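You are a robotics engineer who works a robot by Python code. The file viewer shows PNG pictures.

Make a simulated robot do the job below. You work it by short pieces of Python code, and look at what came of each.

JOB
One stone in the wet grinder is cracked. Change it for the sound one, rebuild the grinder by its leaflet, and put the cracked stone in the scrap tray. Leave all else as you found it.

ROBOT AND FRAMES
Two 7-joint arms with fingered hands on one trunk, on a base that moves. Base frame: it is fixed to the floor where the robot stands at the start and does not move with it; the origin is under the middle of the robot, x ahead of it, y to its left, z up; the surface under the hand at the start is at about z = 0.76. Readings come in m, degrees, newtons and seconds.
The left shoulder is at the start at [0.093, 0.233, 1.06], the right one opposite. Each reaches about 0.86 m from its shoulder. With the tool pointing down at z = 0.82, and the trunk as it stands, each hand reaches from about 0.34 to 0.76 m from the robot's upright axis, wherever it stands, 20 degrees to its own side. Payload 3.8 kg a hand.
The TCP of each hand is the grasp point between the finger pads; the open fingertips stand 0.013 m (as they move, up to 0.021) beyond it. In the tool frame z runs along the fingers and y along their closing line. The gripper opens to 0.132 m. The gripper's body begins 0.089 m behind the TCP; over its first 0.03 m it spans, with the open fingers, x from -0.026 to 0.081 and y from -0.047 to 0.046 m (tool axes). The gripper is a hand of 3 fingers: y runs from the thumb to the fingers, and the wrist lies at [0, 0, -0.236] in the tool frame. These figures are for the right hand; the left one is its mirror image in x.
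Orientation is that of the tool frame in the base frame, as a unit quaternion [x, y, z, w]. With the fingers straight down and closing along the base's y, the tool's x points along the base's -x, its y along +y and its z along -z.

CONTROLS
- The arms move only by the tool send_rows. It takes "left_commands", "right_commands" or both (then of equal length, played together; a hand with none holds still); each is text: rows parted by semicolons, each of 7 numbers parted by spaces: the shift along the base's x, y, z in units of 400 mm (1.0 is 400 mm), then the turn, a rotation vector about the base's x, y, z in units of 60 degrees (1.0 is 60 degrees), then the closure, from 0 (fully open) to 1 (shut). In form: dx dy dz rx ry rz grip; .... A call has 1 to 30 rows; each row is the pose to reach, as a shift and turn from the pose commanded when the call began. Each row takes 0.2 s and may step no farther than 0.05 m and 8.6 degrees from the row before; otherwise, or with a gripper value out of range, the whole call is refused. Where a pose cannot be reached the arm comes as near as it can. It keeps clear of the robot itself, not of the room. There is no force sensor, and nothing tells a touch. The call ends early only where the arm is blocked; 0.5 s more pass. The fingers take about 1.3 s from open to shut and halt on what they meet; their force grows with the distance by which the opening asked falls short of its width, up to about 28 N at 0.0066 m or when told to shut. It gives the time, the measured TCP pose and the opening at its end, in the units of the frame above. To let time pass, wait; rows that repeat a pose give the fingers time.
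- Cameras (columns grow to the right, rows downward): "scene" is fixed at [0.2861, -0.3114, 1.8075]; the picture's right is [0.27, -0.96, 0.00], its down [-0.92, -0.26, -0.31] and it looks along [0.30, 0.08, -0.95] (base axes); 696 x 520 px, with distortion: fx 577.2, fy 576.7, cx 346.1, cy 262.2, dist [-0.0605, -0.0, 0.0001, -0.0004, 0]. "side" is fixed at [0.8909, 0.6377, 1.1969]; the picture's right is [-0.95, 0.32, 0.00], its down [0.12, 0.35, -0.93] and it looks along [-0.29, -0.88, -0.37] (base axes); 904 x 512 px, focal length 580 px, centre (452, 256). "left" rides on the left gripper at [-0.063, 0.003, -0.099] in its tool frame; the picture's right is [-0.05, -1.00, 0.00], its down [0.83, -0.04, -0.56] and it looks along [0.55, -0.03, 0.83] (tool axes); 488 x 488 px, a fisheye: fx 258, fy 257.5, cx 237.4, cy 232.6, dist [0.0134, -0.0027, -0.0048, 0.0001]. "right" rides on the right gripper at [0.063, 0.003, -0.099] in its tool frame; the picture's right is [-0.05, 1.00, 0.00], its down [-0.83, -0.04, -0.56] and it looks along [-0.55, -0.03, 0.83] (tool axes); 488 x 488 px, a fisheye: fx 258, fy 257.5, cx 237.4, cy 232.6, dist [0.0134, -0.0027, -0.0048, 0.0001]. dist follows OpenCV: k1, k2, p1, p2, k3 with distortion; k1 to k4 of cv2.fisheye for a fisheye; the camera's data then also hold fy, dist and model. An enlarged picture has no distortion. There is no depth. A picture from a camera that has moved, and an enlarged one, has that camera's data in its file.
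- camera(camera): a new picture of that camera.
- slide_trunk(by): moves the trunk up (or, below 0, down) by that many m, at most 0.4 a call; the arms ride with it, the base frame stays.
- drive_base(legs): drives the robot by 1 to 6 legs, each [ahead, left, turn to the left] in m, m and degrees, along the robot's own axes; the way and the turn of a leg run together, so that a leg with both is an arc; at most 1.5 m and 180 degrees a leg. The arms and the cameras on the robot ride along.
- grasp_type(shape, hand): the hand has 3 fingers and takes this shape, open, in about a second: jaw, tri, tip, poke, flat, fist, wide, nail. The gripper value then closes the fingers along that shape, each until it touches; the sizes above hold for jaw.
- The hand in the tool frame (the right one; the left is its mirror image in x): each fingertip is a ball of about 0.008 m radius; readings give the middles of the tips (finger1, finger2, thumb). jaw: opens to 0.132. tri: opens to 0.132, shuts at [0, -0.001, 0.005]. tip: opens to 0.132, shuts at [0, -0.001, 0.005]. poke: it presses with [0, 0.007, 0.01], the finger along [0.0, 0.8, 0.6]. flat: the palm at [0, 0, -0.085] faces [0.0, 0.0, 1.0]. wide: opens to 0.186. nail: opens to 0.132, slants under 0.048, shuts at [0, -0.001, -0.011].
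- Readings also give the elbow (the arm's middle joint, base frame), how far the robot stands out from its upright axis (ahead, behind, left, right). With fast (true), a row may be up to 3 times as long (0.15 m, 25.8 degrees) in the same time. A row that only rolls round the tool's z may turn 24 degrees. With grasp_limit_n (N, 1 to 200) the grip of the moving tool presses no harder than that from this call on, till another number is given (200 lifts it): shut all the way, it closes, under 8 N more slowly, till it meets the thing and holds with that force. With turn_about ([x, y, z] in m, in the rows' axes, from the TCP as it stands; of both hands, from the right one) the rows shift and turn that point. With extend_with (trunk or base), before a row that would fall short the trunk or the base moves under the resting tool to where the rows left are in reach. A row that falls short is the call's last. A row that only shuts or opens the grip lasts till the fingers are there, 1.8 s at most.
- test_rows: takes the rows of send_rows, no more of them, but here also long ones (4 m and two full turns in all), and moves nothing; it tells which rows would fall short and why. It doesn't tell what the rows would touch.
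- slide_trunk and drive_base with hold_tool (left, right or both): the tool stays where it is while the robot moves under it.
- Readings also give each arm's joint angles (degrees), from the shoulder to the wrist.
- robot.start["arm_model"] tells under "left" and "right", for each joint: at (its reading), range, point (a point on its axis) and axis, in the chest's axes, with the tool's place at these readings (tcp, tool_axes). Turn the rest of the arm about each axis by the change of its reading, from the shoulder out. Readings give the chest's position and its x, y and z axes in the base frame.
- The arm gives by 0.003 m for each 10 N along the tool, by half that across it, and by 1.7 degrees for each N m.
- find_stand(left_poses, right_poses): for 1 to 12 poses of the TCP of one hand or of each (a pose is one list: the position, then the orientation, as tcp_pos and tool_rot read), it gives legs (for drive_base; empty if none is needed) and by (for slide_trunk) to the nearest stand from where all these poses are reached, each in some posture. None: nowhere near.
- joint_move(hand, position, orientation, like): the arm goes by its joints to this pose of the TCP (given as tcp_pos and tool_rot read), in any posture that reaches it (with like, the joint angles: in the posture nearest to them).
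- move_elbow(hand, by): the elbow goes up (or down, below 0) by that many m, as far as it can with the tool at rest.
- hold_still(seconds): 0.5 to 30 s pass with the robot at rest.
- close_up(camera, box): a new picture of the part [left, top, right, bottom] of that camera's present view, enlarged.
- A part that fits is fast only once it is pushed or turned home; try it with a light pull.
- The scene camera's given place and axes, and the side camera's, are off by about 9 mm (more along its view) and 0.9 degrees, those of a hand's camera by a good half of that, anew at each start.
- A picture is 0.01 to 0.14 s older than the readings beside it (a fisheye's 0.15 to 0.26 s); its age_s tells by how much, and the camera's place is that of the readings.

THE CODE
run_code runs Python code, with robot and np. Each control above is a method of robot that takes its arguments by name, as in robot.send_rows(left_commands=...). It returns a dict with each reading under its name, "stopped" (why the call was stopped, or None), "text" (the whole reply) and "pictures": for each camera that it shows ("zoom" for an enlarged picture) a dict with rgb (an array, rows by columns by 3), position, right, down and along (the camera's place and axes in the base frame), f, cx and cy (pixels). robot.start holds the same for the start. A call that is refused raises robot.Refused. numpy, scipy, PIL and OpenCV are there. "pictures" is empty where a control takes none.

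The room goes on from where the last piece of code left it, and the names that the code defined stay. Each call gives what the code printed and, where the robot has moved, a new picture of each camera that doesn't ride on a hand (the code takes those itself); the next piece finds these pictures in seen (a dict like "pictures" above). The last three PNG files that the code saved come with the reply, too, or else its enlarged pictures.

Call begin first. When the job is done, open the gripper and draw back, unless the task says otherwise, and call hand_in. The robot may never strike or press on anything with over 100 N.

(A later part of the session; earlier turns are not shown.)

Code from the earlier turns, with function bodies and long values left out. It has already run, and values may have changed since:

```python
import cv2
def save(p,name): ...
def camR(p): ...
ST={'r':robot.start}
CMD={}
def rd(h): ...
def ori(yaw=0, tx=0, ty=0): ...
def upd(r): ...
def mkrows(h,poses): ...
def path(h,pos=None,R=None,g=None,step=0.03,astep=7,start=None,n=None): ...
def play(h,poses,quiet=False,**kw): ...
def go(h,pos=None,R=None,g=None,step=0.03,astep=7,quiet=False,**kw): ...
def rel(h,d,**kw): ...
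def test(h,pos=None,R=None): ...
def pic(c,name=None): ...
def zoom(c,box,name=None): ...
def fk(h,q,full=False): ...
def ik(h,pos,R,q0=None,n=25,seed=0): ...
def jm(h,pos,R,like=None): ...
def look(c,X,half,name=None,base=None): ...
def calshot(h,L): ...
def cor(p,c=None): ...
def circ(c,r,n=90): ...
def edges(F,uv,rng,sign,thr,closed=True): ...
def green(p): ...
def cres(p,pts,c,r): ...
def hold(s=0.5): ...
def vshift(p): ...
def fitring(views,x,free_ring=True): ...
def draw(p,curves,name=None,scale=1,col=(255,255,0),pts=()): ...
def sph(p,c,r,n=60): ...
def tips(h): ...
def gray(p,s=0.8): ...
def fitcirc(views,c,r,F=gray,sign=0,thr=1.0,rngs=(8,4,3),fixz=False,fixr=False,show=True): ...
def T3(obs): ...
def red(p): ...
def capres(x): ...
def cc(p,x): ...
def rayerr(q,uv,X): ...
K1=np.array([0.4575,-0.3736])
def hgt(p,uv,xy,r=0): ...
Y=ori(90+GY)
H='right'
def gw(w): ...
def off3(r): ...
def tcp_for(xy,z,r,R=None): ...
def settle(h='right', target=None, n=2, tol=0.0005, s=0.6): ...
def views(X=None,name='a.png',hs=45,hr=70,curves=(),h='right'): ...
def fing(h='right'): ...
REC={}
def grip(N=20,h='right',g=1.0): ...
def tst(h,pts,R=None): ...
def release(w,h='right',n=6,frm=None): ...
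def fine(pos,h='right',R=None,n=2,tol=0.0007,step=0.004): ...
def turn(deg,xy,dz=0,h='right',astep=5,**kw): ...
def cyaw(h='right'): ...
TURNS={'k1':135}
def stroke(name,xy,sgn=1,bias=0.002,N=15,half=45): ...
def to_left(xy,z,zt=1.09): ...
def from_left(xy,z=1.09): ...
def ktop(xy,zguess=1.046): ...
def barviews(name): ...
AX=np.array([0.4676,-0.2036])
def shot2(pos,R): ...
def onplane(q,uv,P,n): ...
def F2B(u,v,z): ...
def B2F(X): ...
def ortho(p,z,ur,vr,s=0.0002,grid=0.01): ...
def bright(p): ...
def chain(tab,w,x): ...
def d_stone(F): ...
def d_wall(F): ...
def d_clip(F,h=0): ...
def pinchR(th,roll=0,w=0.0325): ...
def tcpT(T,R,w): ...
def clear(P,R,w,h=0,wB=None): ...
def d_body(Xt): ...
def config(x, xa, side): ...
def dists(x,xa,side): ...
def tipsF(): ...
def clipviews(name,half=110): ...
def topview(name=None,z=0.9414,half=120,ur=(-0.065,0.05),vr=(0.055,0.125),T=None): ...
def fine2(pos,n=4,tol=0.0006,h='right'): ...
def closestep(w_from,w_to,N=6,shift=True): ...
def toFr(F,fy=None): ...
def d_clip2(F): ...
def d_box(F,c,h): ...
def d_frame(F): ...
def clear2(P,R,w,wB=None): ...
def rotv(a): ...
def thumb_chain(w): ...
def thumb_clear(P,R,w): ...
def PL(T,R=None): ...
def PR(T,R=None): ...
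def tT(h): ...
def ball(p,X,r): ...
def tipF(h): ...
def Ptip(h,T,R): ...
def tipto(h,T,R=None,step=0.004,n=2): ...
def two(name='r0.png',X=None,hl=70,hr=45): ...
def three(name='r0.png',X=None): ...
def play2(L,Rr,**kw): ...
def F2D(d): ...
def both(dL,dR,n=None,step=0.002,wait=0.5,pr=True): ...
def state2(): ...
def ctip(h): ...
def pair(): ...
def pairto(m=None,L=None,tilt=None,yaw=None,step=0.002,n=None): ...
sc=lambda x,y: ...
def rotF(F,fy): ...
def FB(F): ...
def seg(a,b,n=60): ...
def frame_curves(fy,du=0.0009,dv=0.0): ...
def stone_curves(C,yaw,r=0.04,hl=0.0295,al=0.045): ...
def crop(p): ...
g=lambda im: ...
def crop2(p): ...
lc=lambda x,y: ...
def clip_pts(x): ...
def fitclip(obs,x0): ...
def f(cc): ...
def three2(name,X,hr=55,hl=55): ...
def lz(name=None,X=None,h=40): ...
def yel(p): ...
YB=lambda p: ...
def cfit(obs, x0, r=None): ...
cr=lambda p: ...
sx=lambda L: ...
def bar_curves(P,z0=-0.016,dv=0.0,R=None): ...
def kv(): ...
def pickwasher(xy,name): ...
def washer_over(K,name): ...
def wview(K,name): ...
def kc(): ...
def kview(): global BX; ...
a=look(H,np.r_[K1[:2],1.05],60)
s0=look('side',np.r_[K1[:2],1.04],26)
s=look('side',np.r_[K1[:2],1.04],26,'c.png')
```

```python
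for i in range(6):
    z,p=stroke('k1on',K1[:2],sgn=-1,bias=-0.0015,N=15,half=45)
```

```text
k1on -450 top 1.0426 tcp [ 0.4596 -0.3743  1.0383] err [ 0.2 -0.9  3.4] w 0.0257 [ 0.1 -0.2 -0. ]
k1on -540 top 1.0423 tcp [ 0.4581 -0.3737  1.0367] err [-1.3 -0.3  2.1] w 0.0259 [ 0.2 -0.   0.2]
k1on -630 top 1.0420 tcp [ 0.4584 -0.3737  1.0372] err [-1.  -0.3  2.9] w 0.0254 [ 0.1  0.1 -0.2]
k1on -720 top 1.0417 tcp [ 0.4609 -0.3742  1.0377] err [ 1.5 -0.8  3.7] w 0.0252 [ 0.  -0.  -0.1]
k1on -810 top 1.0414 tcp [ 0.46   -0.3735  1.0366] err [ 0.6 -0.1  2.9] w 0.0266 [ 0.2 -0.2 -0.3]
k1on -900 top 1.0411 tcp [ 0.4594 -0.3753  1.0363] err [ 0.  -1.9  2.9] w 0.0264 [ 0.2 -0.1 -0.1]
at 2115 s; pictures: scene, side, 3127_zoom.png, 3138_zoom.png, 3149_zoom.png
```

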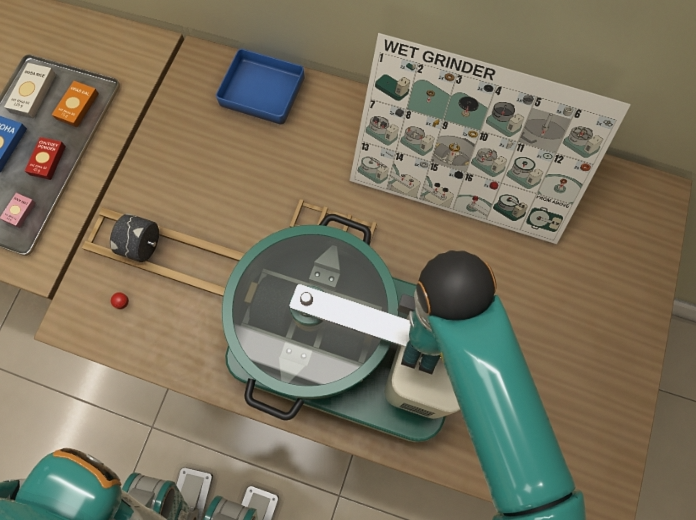

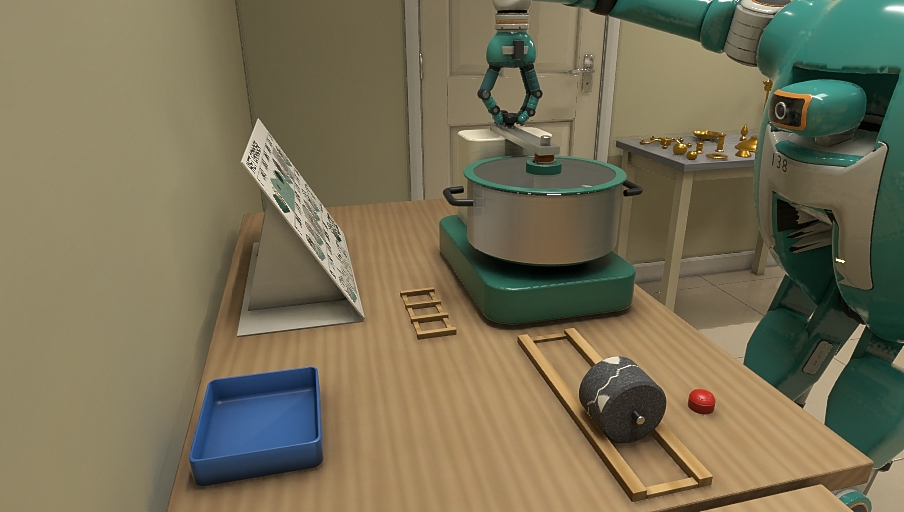

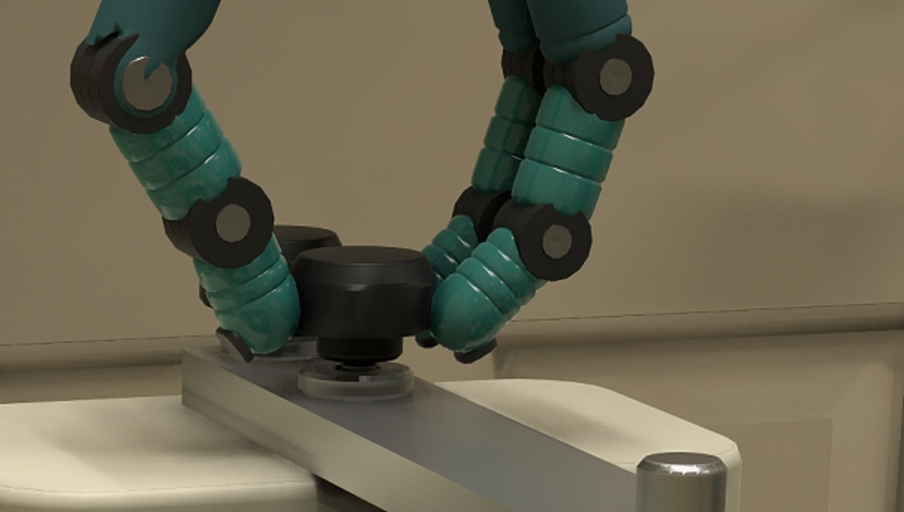

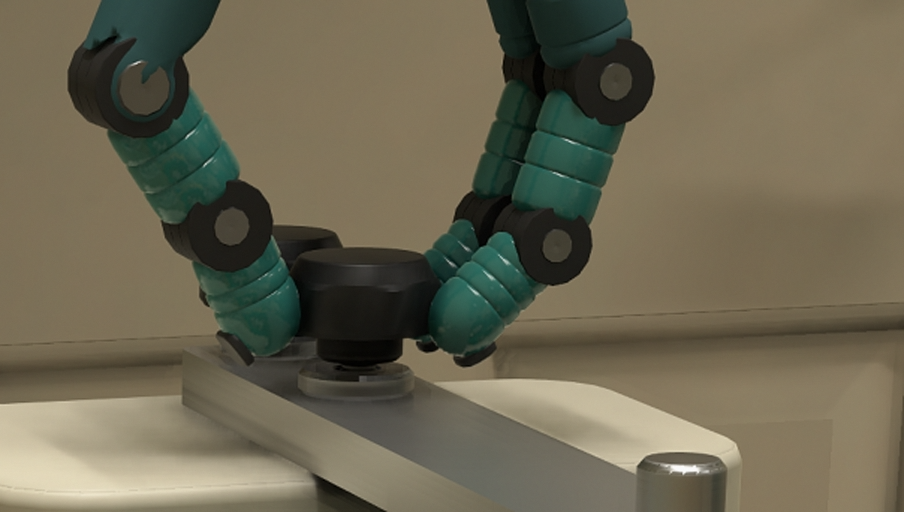

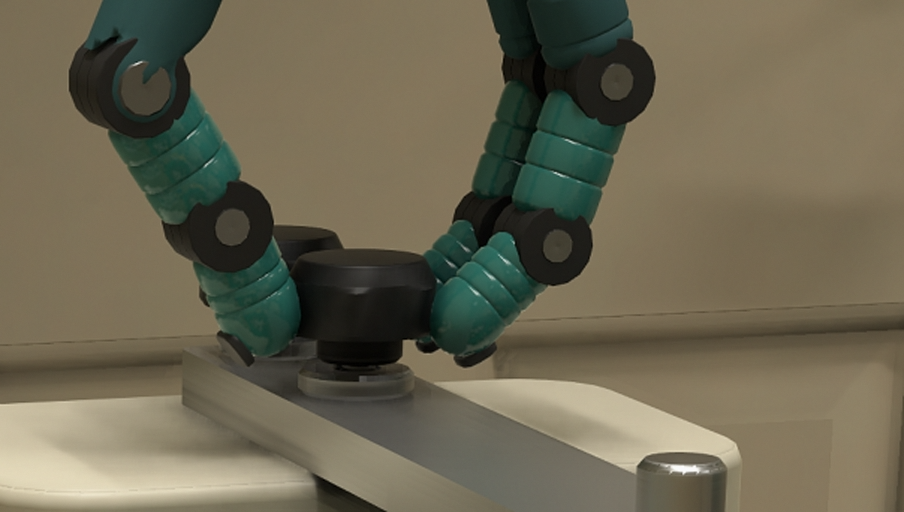

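```python
for i in range(6):
    z,p=stroke('k1on',K1[:2],sgn=-1,bias=-0.0015,N=15,half=45)
    if z<1.0393: break
s=look('side',np.r_[K1[:2],1.04],26,'c.png')
```

```text
k1on -990 top 1.0407 tcp [ 0.4591 -0.3747  1.0344] err [-0.3 -1.3  1.3] w 0.0257 [ 0.1 -0.2  0.2]
k1on -1080 top 1.0404 tcp [ 0.4605 -0.3737  1.0347] err [ 1.1 -0.3  2. ] w 0.0251 [ 0.2  0.1 -0.2]
k1on -1170 top 1.0401 tcp [ 0.459  -0.3735  1.0345] err [-0.4 -0.1  2.1] w 0.0252 [ 0.2 -0.   0. ]
k1on -1260 top 1.0398 tcp [ 0.4596 -0.3732  1.0344] err [0.2 0.2 2.3] w 0.0251 [ 0.2 -0.2 -0. ]
k1on -1350 top 1.0395 tcp [ 0.4593 -0.3728  1.0345] err [-0.1  0.6  2.7] w 0.0253 [0.1 0.1 0. ]
k1on -1440 top 1.0392 tcp [ 0.4581 -0.3742  1.0337] err [-1.3 -0.8  2.2] w 0.0244 [-0.1  0.1 -0.2]
at 2183 s; pictures: scene, side, c.png
```

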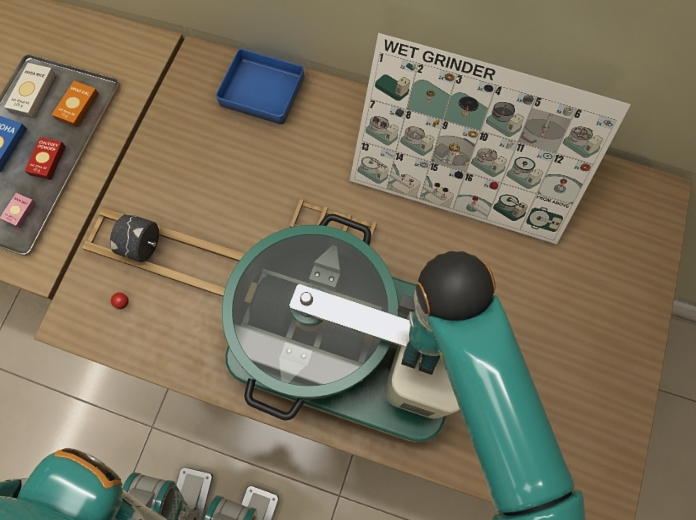

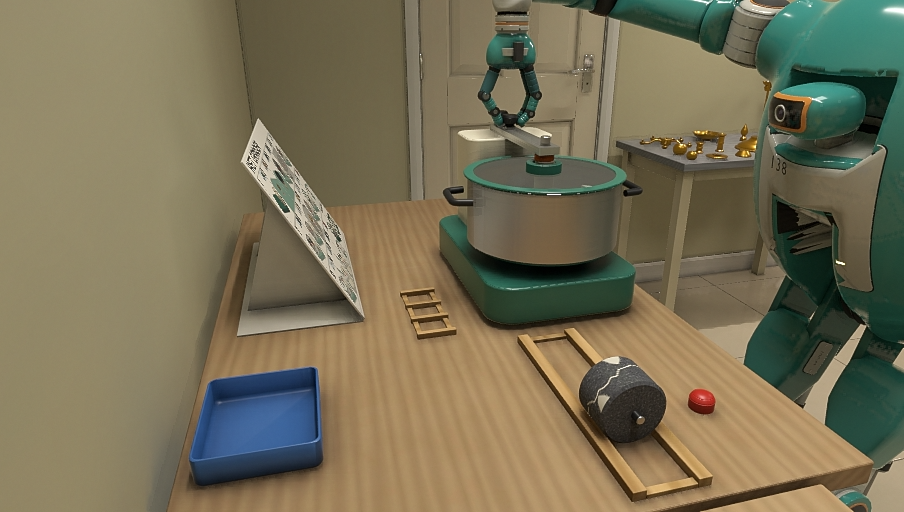

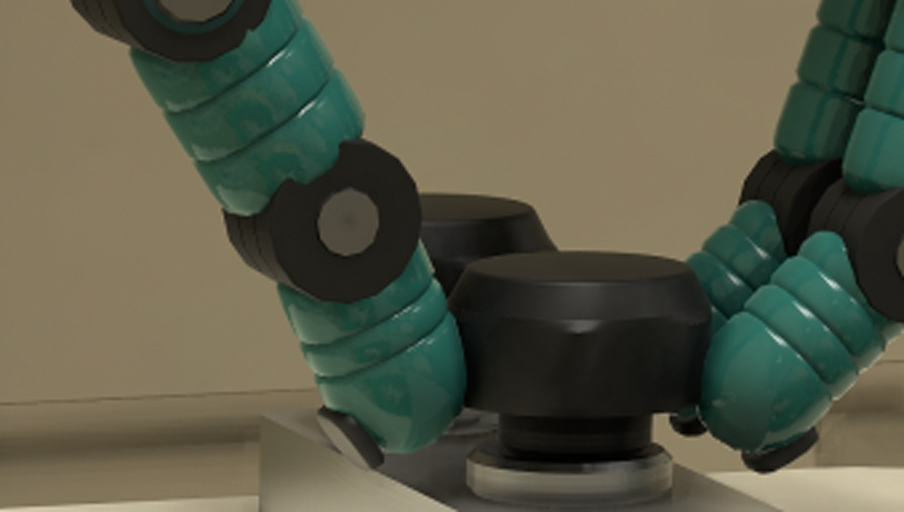

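```python
def tq(): return np.degrees((rd(H)[1]*CMD[H][1].inv()).as_rotvec()).round(2)
for i in range(4):
    turn(-11,kc(),astep=3); hold(0.6); TURNS['k1on']-=11
    print(TURNS['k1on'],tq(), ST['r']['right_gripper_width'], ((rd(H)[0]-CMD[H][0])*1000).round(1))
rel(H,[0,0,0.0015],quiet=True); release(0.045,n=3)
turn(44,kc(),astep=8); hold(0.6)
s1=look('side',np.r_[K1[:2],1.032],20); a1=kview(); print(ktop(K1)[0])
grip(20); d=0
for i in range(4):
    turn(-10,kc(),astep=3); hold(0.6); d+=10
    t=tq(); print(d,t, ST['r']['right_gripper_width'])
    if t[2]>0.8: break
release(0.045,n=3); turn(d,kc(),astep=8); hold(0.6)
s2=look('side',np.r_[K1[:2],1.032],20); a2=kview(); print(ktop(K1)[0])
save(np.vstack([np.hstack([g(a1['rgb']),g(s1['rgb'][:488])]),np.hstack([g(a2['rgb']),g(s2['rgb'][:488])])]),'c.png')
```

```text
-1451 [-0.09 -0.07  0.07] 0.0244 [-1.3 -0.8  2.1]
-1462 [-0.04 -0.16  0.13] 0.0244 [-1.4 -0.9  2.1]
-1473 [-0.1  -0.31 -0.06] 0.0244 [-0.4 -0.7  1.8]
-1484 [ 0.02 -0.36  0.01] 0.0242 [-0.5 -0.9  1.8]
1.039128172700361
w 0.0239 [[0.0116, 0.0204, 0.0051], [-0.0117, 0.0197, 0.0055], [0.0003, -0.0208, 0.0035]] tcp [0.4595, -0.3735, 1.0338] err [ 0.1 -0.1  0.8] [ 0.16 -0.17  0.05]
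10 [ 0.16 -0.02  0.38] 0.0239
20 [ 0.   -0.    0.29] 0.0239
30 [ 0.05 -0.1   0.42] 0.0239
40 [ 0.15 -0.06  0.74] 0.0238
1.0390479385343845
at 2207 s; pictures: scene, side, c.png
```

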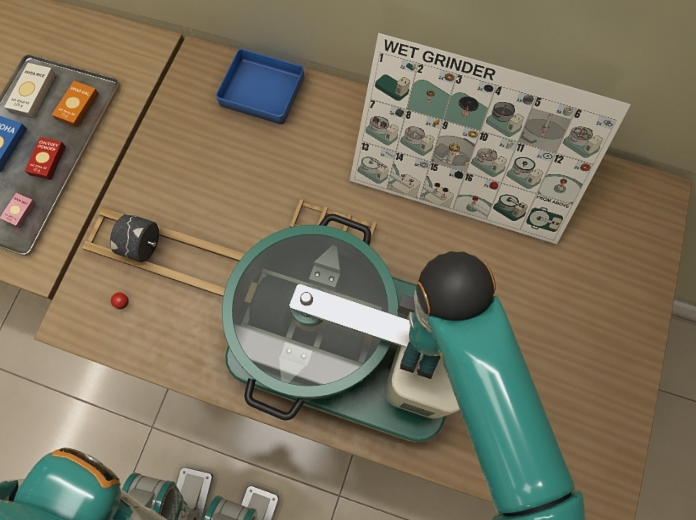

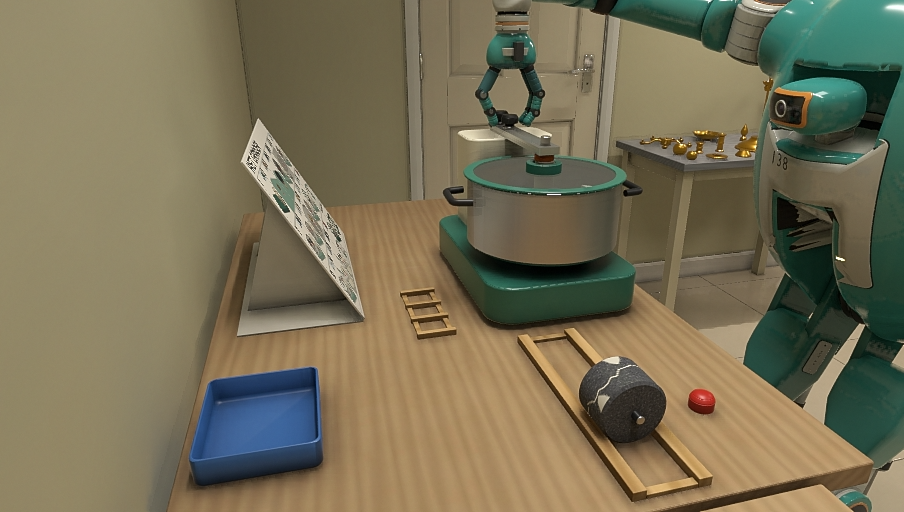

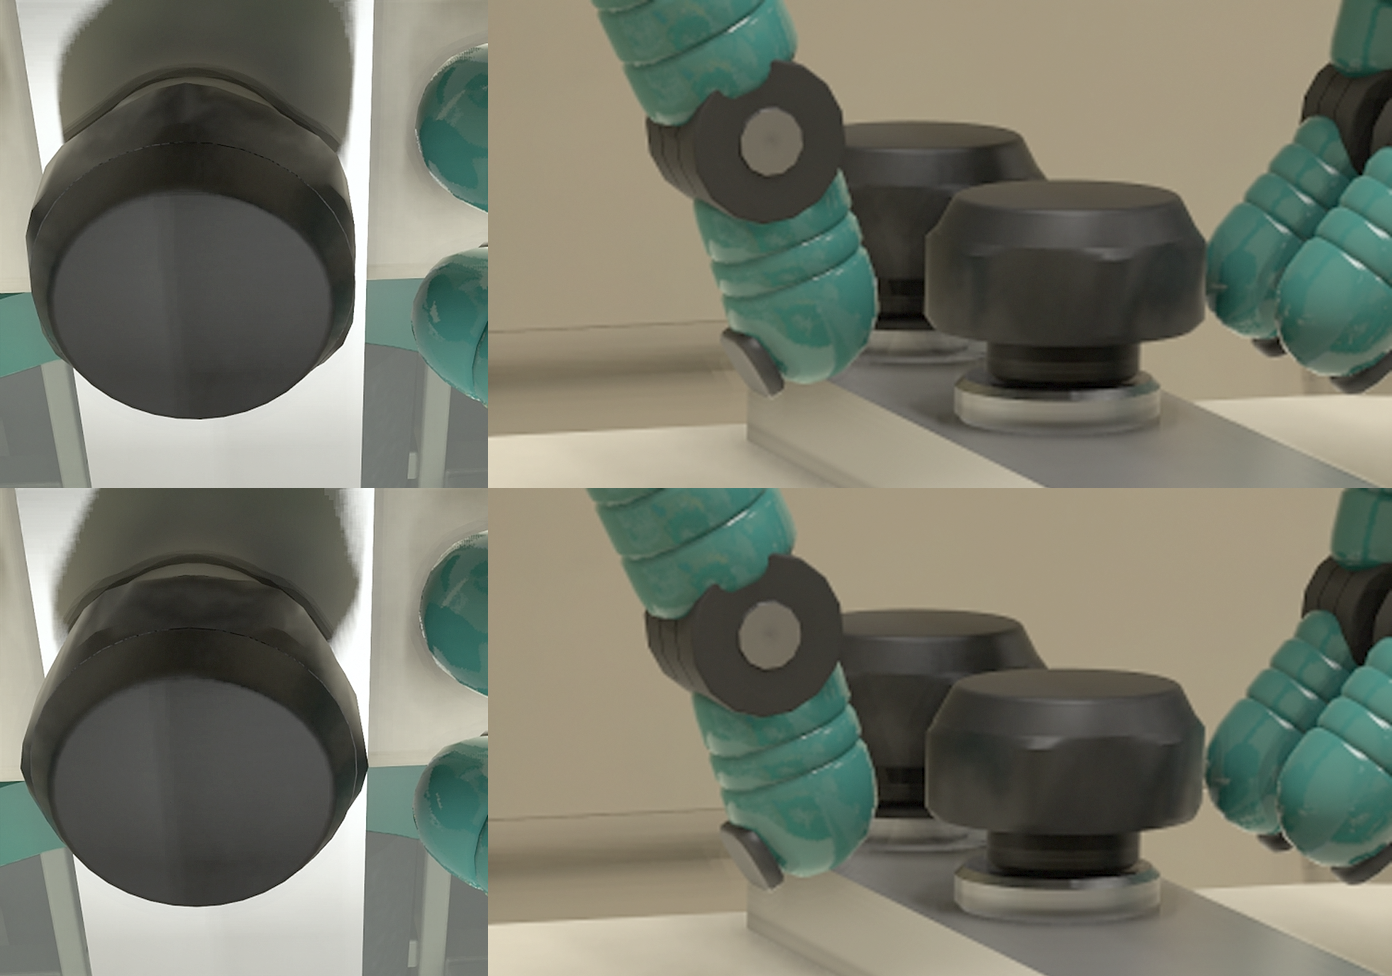

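```python
go(H,g=gw(0.05),quiet=True)
go(H,CMD[H][0]+[0,0,0.05],Y,step=0.01,quiet=True)
to_left((0.431,0.170),0.80)
hold(0.5)
a=look(H,[0.430,0.170,0.775],70); s=look('side',[0.430,0.170,0.77],30)
cv=[circ([0.430,0.170,0.7595],0.016),circ([0.430,0.170,0.772],0.016)]
save(np.hstack([g(draw(a,cv)),g(draw(s,cv)[:488])]),'c.png')
o=REC['cap']; save(np.hstack([g(o['hand']['rgb']),g(o['side']['rgb'][:488])]),'b.png')
```

```text
at 2217 s; pictures: scene, side, c.png, b.png
```

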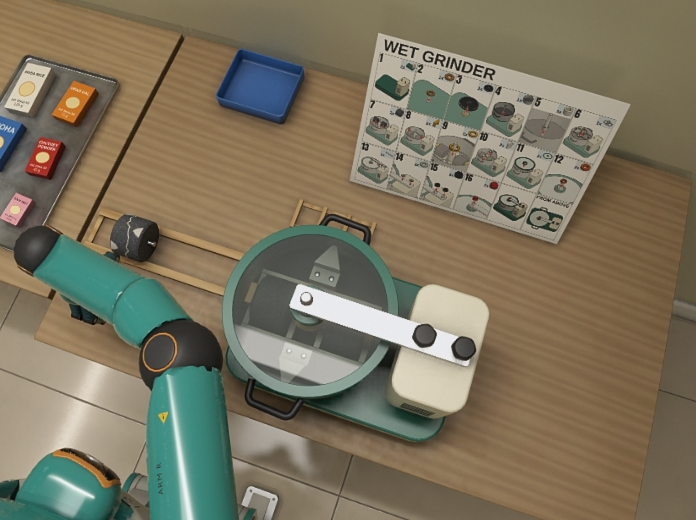

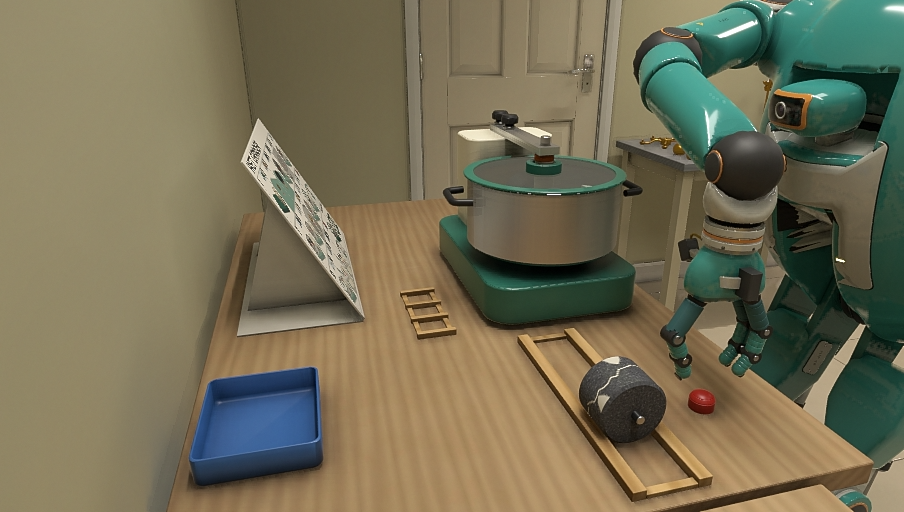

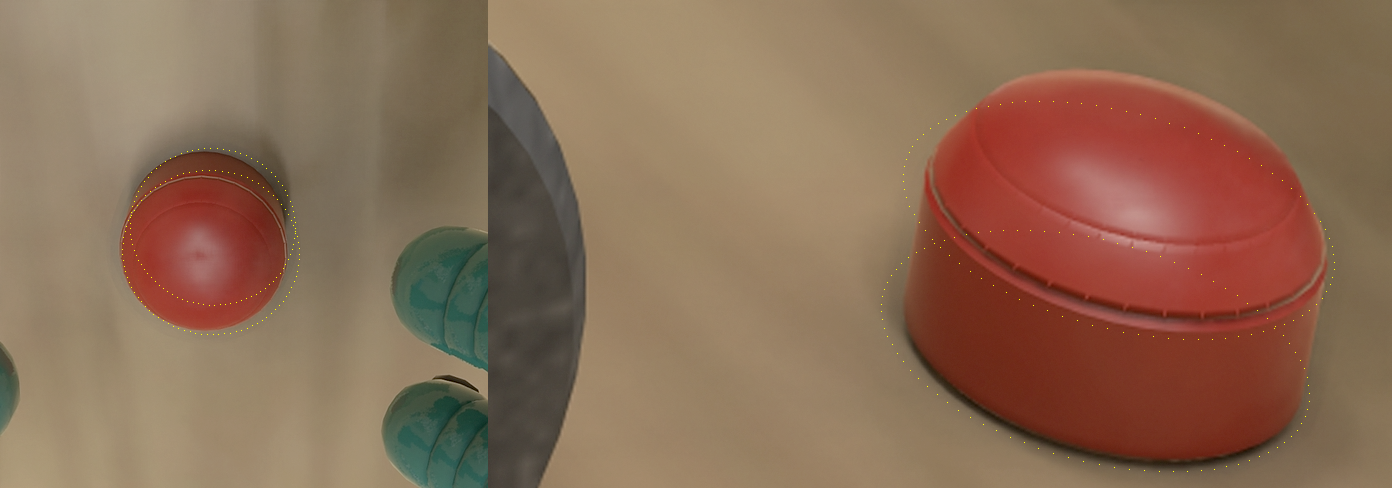

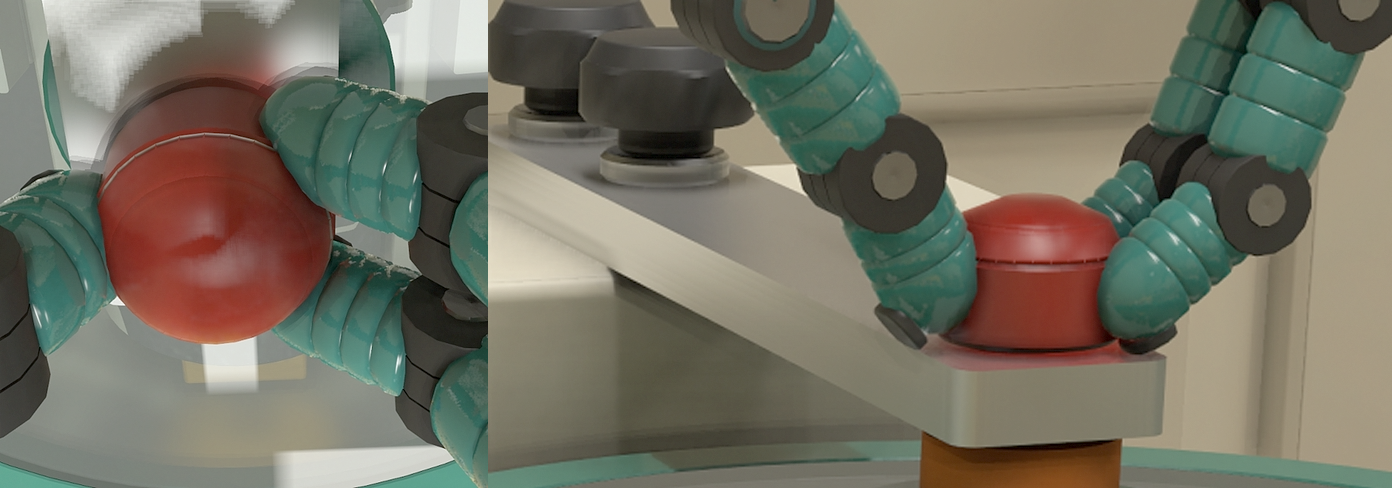

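```python
P=np.array([0.4319,0.1702,0.7752])
go(H,[P[0],P[1],0.795],quiet=True,step=0.01); print(fine(P)*1000)
grip(15)
rel(H,[0,0,0.015],step=0.005); hold(0.5); fing(H)
from_left((0.4695,-0.2035),1.09)
print(fine([0.4695,-0.2035,1.0500])*1000); fing(H)
a=look(H,np.r_[AX[:2],1.04],65); s=look('side',np.r_[AX[:2],1.033],30)
save(np.hstack([g(a['rgb']),g(s['rgb'][:488])]),'c.png'); print(s['f'],CMD[H][0])
```

```text
[-0.5  0.6  0.3]
w 0.0218 [[0.0117, 0.0205, 0.0049], [-0.0123, 0.0164, 0.0048], [0.0, -0.0195, 0.0037]] tcp [0.4314, 0.1708, 0.7754] err [ 0.2 -0.2  1.6] [ 0.08  0.08 -0.04]
right t=2224.1 pos [0.4299 0.1699 0.7912] err mm [-1.3 -1.1  2.4] deg [ 0.1  0.1 -0. ] w 0.0218
w 0.0218 [[0.0117, 0.0205, 0.0049], [-0.0123, 0.0164, 0.0048], [0.0, -0.0195, 0.0037]] tcp [0.4302, 0.1698, 0.7912] err [-1.  -1.2  2.4] [ 0.08  0.08 -0.04]
[0.4 1.1 0.1]
w 0.0224 [[0.0117, 0.0205, 0.0049], [-0.0123, 0.0164, 0.0048], [0.0, -0.0195, 0.0037]] tcp [0.4699, -0.2024, 1.0501] err [0.9 1.2 1.6] [ 0.08  0.08 -0.04]
8734.9 [ 0.469  -0.2036  1.0485]
at 2236 s; pictures: scene, side, c.png
```

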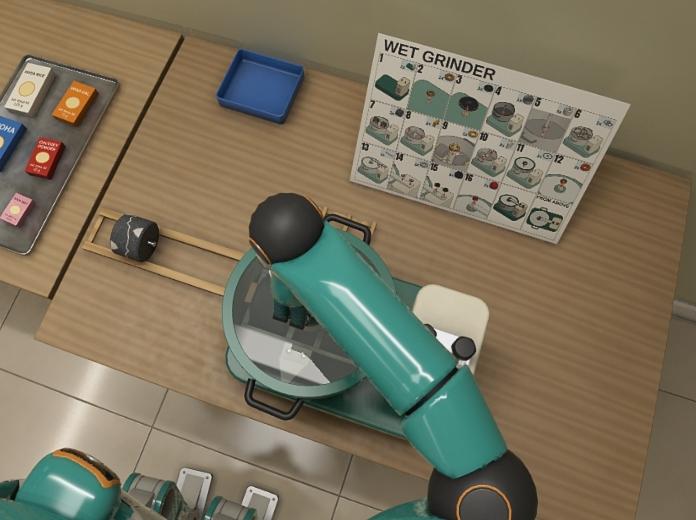

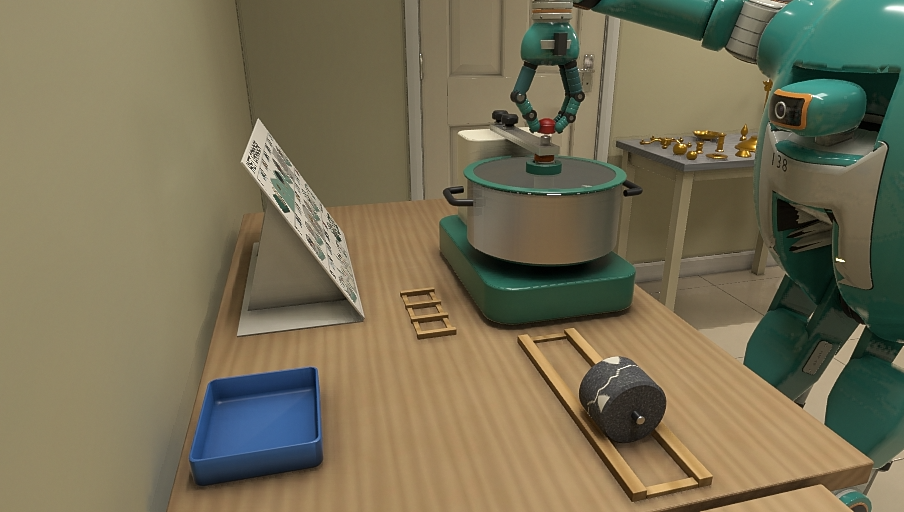

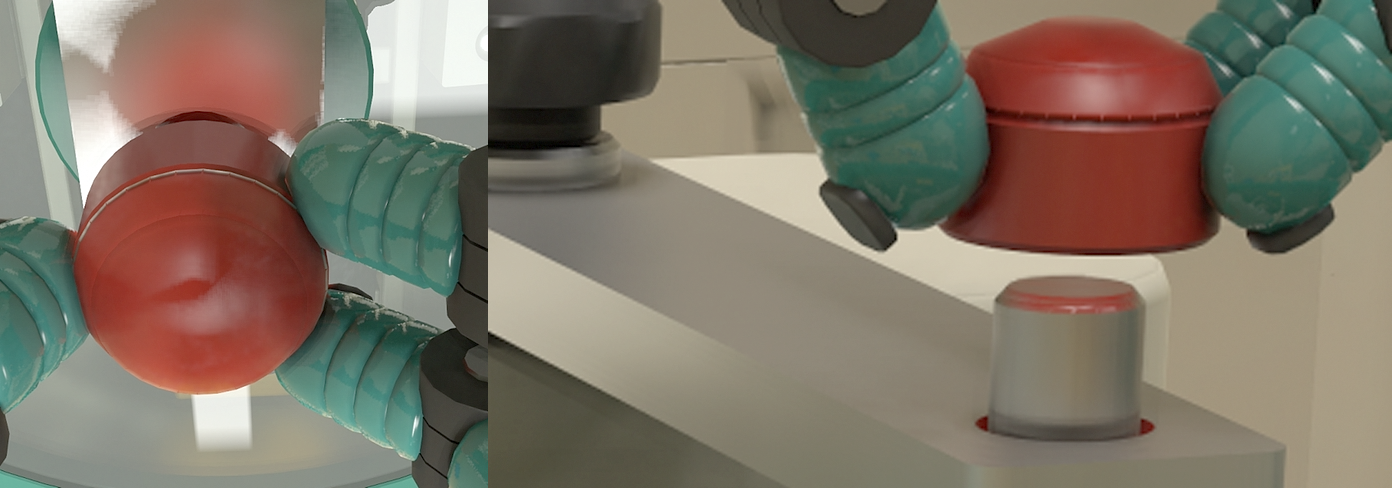

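```python
rel(H,F2D([0.0005,-0.0002,-0.005]),step=0.002); hold(0.6)
s0=look('side',np.r_[AX[:2],1.033],30)
rel(H,[0,0,-0.006],step=0.001); hold(0.6); fing(H)
s=look('side',np.r_[AX[:2],1.033],30)
save(np.hstack([g(s0['rgb'][:,250:900]),g(s['rgb'][:,250:900])]),'c.png')
```

```text
right t=2237.1 pos [ 0.47   -0.2053  1.0446] err mm [ 0.5 -1.5  1.1] deg [ 0.1  0.1 -0. ] w 0.0224
right t=2239.1 pos [ 0.4711 -0.2043  1.0423] err mm [ 1.6 -0.5  4.8] deg [ 0.2 -0.3 -0.3] w 0.0224
w 0.0224 [[0.0123, 0.0192, 0.004], [-0.012, 0.0156, 0.0054], [0.0, -0.0195, 0.0037]] tcp [0.4711, -0.2042, 1.0423] err [ 1.6 -0.4  4.8] [ 0.24 -0.09 -0.11]
at 2240 s; pictures: scene, side, c.png
```

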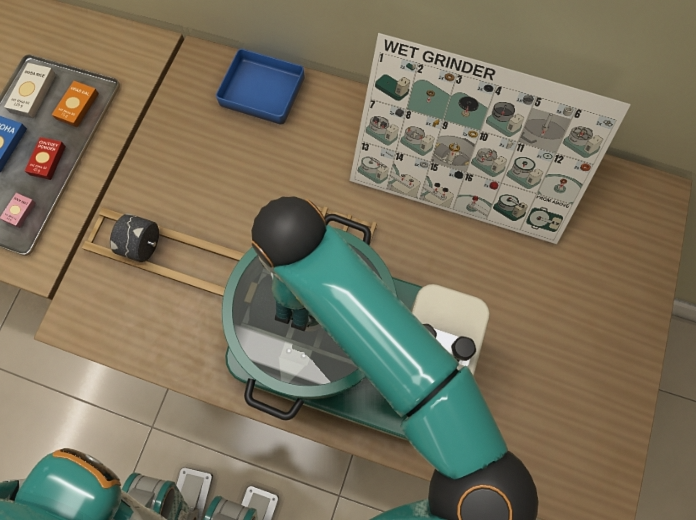

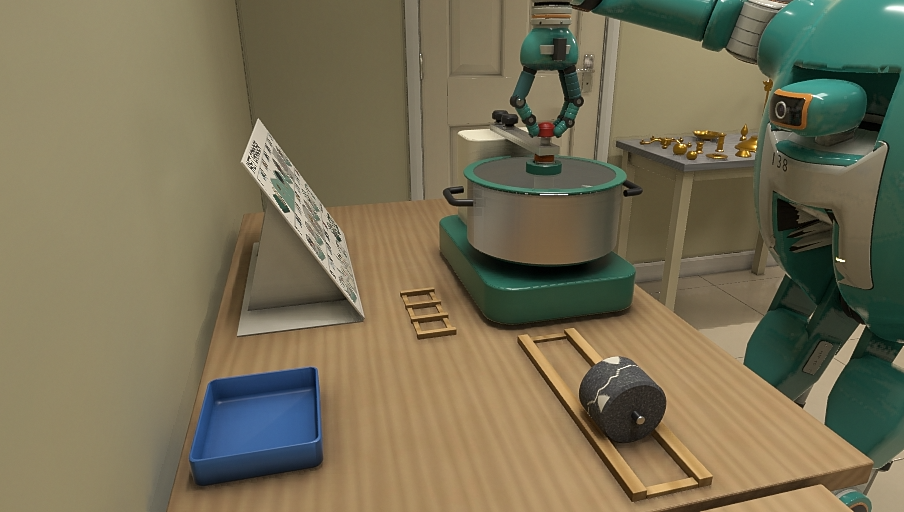

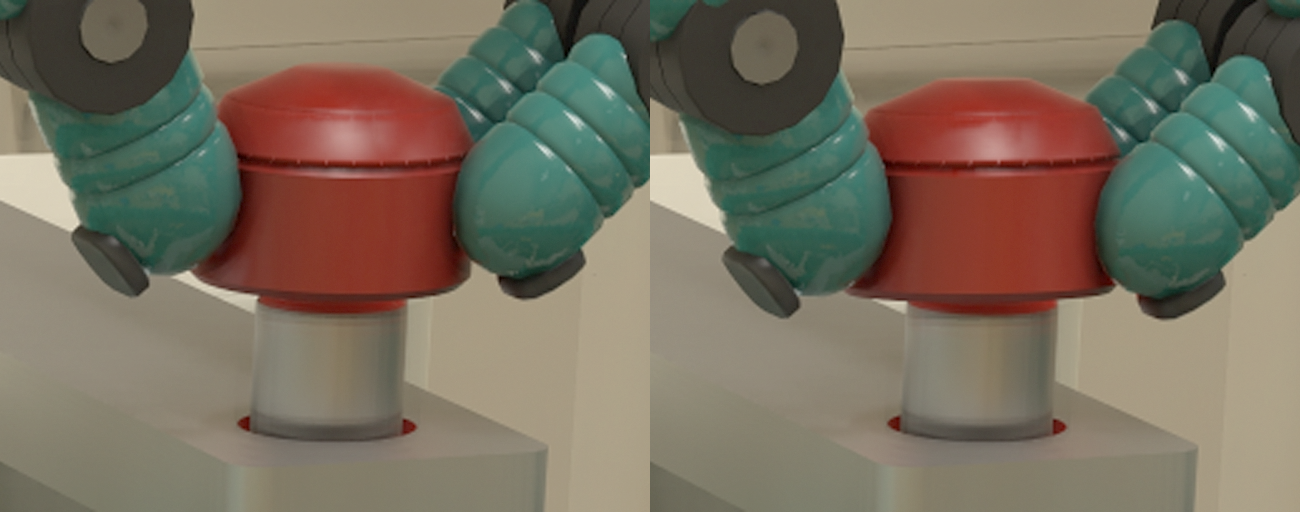

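```python
rel(H,[0,0,0.008],step=0.002); hold(0.6)
rel(H,F2D([0.0002,0.0012,0]),step=0.001); hold(0.6); fing(H)
a=look(H,np.r_[AX[:2],1.04],65); s=look('side',np.r_[AX[:2],1.033],30)
save(np.hstack([g(a['rgb']),g(s['rgb'][:488])]),'c.png')
```

```text
right t=2240.8 pos [ 0.4683 -0.205   1.0481] err mm [-1.2 -1.2  2.6] deg [ 0.1  0.1 -0.1] w 0.0225
right t=2242.1 pos [ 0.4703 -0.2036  1.047 ] err mm [ 0.5 -1.   1.5] deg [ 0.1  0.1 -0.1] w 0.0224
w 0.0224 [[0.0124, 0.0199, 0.0039], [-0.0117, 0.0165, 0.0046], [0.0, -0.0195, 0.0037]] tcp [0.4704, -0.2035, 1.0472] err [ 0.6 -0.9  1.7] [ 0.08  0.08 -0.11]
at 2243 s; pictures: scene, side, c.png
```

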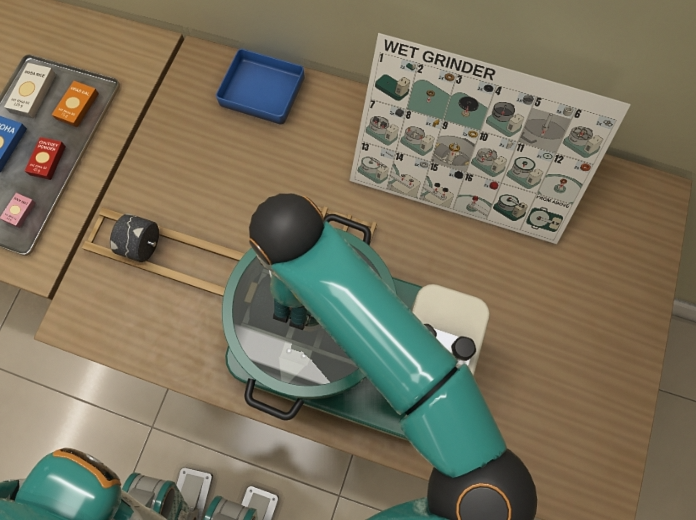

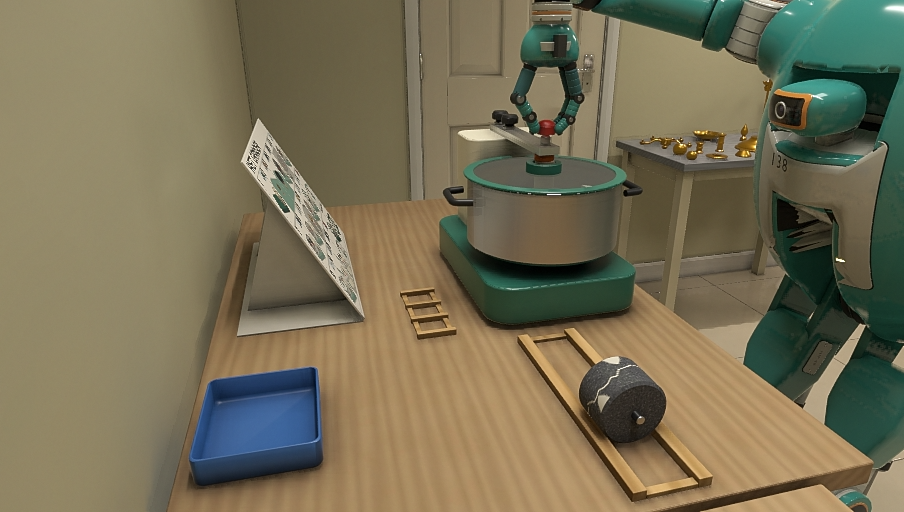

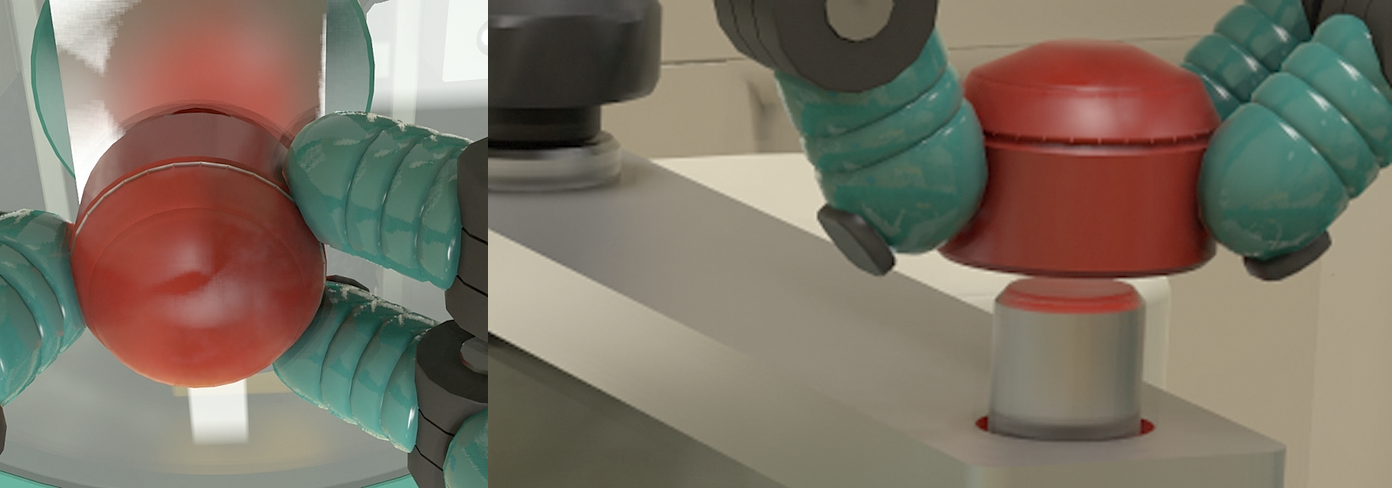

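```python
o=REC['cap']
print(o['tips'], tips(H))
def redF(p):
    r=p['rgb'].astype(float); return cv2.GaussianBlur(r[...,0]-0.5*(r[...,1]+r[...,2]),(0,0),0.8)
# reproject both hand pictures to the same virtual camera in the tool frame
def warp_to(src,dst):
    Rs=src['tcp'][1].inv().as_matrix()@camR(src); Rd=dst['tcp'][1].inv().as_matrix()@camR(dst)
    Ks=np.array([[src['f'],0,src['cx']],[0,src['f'],src['cy']],[0,0,1]]); Kd=np.array([[dst['f'],0,dst['cx']],[0,dst['f'],dst['cy']],[0,0,1]])
    Hm=Kd@Rd.T@Rs@np.linalg.inv(Ks)
    return cv2.warpPerspective(src['rgb'],Hm,(488,488))
w=warp_to(o['hand'],a)
save(np.hstack([g(w),g(a['rgb']),g(((w.astype(int)+a['rgb'])//2).astype(np.uint8))]),'c.png'); print(a['f'],o['hand']['f'])
```

```text
[[0.0115, 0.0148, 0.0035], [-0.0123, 0.014, 0.0042], [0.0002, -0.0158, 0.0019]] [[ 0.4498 -0.2146  1.0433]
 [ 0.4547 -0.1908  1.0426]
 [ 0.4899 -0.2047  1.0435]]
918.8 854.3
at 2243 s; pictures: c.png
```

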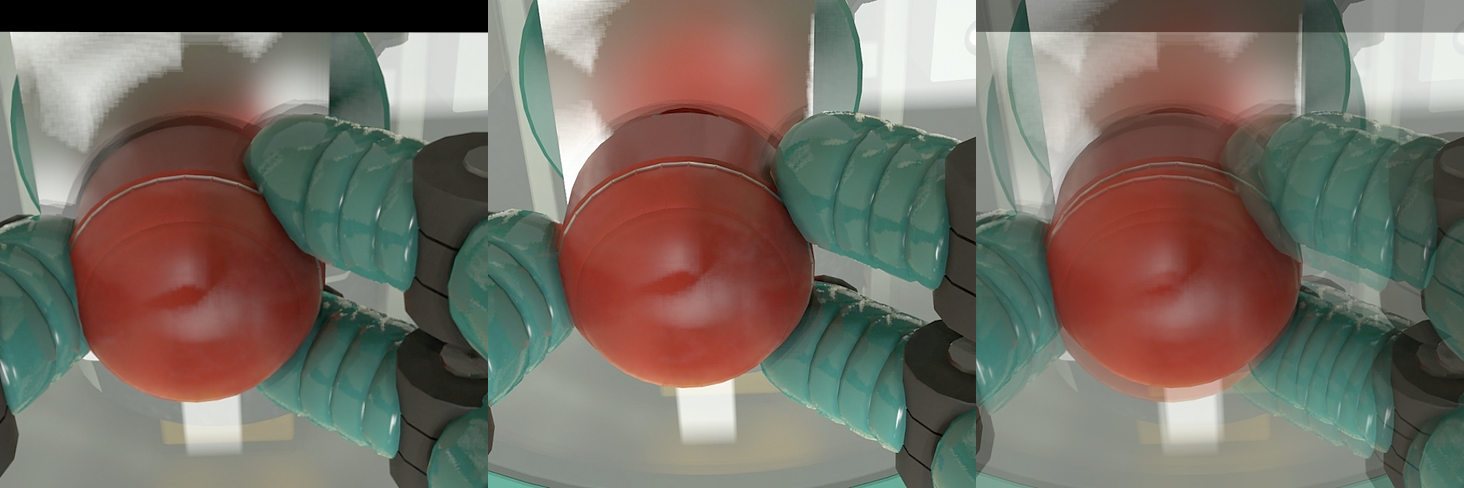

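```python
rel(H,F2D([0.0003,0.0007,-0.002]),step=0.001); hold(0.6)
s0=look('side',np.r_[AX[:2],1.033],30)
rel(H,[0,0,-0.005],step=0.001); hold(0.6); fing(H)
s=look('side',np.r_[AX[:2],1.033],30)
save(np.hstack([g(s0['rgb'][:,250:900]),g(s['rgb'][:,250:900])]),'c.png')
```

```text
right t=2243.5 pos [ 0.4696 -0.2028  1.0455] err mm [-0.5 -0.9  2. ] deg [ 0.1  0.1 -0.1] w 0.0224
right t=2245.5 pos [ 0.4709 -0.2026  1.0385] err mm [ 0.8 -0.7  0. ] deg [ 0.1  0.1 -0.1] w 0.0224
w 0.0224 [[0.0124, 0.0199, 0.0039], [-0.0117, 0.0165, 0.0046], [0.0, -0.0195, 0.0037]] tcp [0.4708, -0.2026, 1.0386] err [ 0.7 -0.7  0.1] [ 0.08  0.08 -0.11]
at 2246 s; pictures: scene, side, c.png
```

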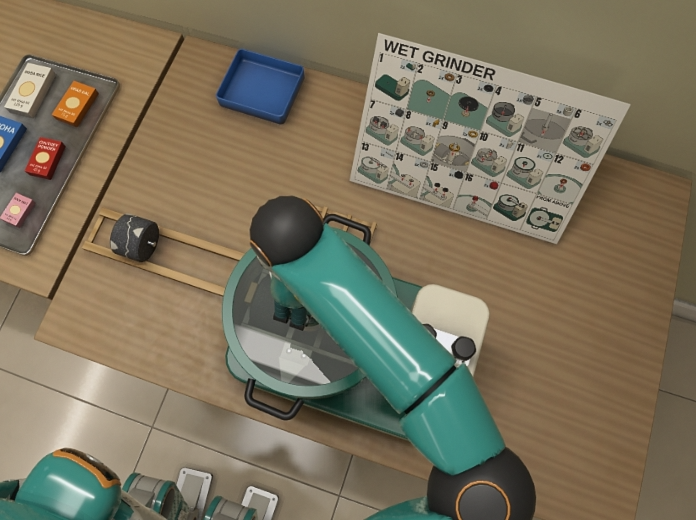

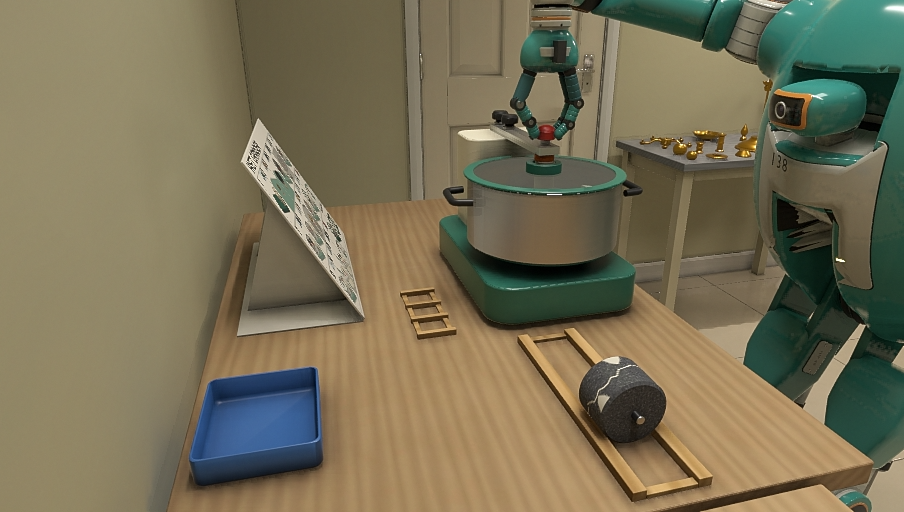

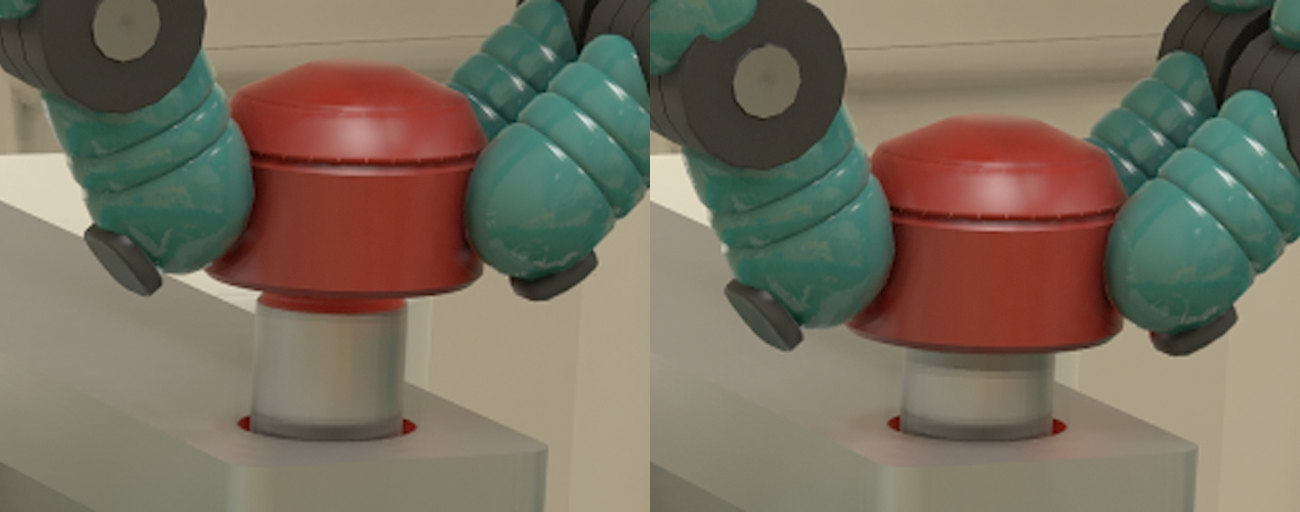

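```python
rel(H,[0,0,-0.006],step=0.001); hold(0.6); fing(H)
s0=look('side',np.r_[AX[:2],1.033],30)
rel(H,[0,0,-0.004],step=0.001); hold(0.6); fing(H)
s1=look('side',np.r_[AX[:2],1.033],30)
release(0.045,n=4)
s=look('side',np.r_[AX[:2],1.033],30)
def warp_fixed(src,dst):
    Ks=np.array([[src['f'],0,src['cx']],[0,src['f'],src['cy']],[0,0,1]]); Kd=np.array([[dst['f'],0,dst['cx']],[0,dst['f'],dst['cy']],[0,0,1]])
    return cv2.warpPerspective(src['rgb'],Kd@camR(dst).T@camR(src)@np.linalg.inv(Ks),dst['rgb'].shape[1::-1],flags=cv2.INTER_CUBIC)
w=warp_fixed(o['side'],s)
save(np.vstack([np.hstack([g(s0['rgb'][:,250:900]),g(s1['rgb'][:,250:900])]),np.hstack([g(s['rgb'][:,250:900]),g(w[:,250:900])])]),'c.png')
```

```text
right t=2247.6 pos [ 0.4704 -0.2012  1.0332] err mm [0.3 0.7 0.7] deg [ 0.1  0.1 -0.1] w 0.0224
w 0.0224 [[0.0124, 0.0199, 0.0039], [-0.0117, 0.0165, 0.0046], [0.0, -0.0195, 0.0037]] tcp [0.4704, -0.2013, 1.0332] err [0.3 0.6 0.7] [ 0.08  0.08 -0.11]
right t=2249.4 pos [ 0.4698 -0.202   1.0295] err mm [-0.3 -0.1  1. ] deg [ 0.1  0.1 -0.1] w 0.0228
w 0.0228 [[0.0124, 0.0199, 0.0039], [-0.0117, 0.0165, 0.0046], [0.0, -0.0195, 0.0037]] tcp [0.4697, -0.2022, 1.0294] err [-0.4 -0.3  0.9] [ 0.08  0.08 -0.11]
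at 2253 s; pictures: scene, side, c.png
```

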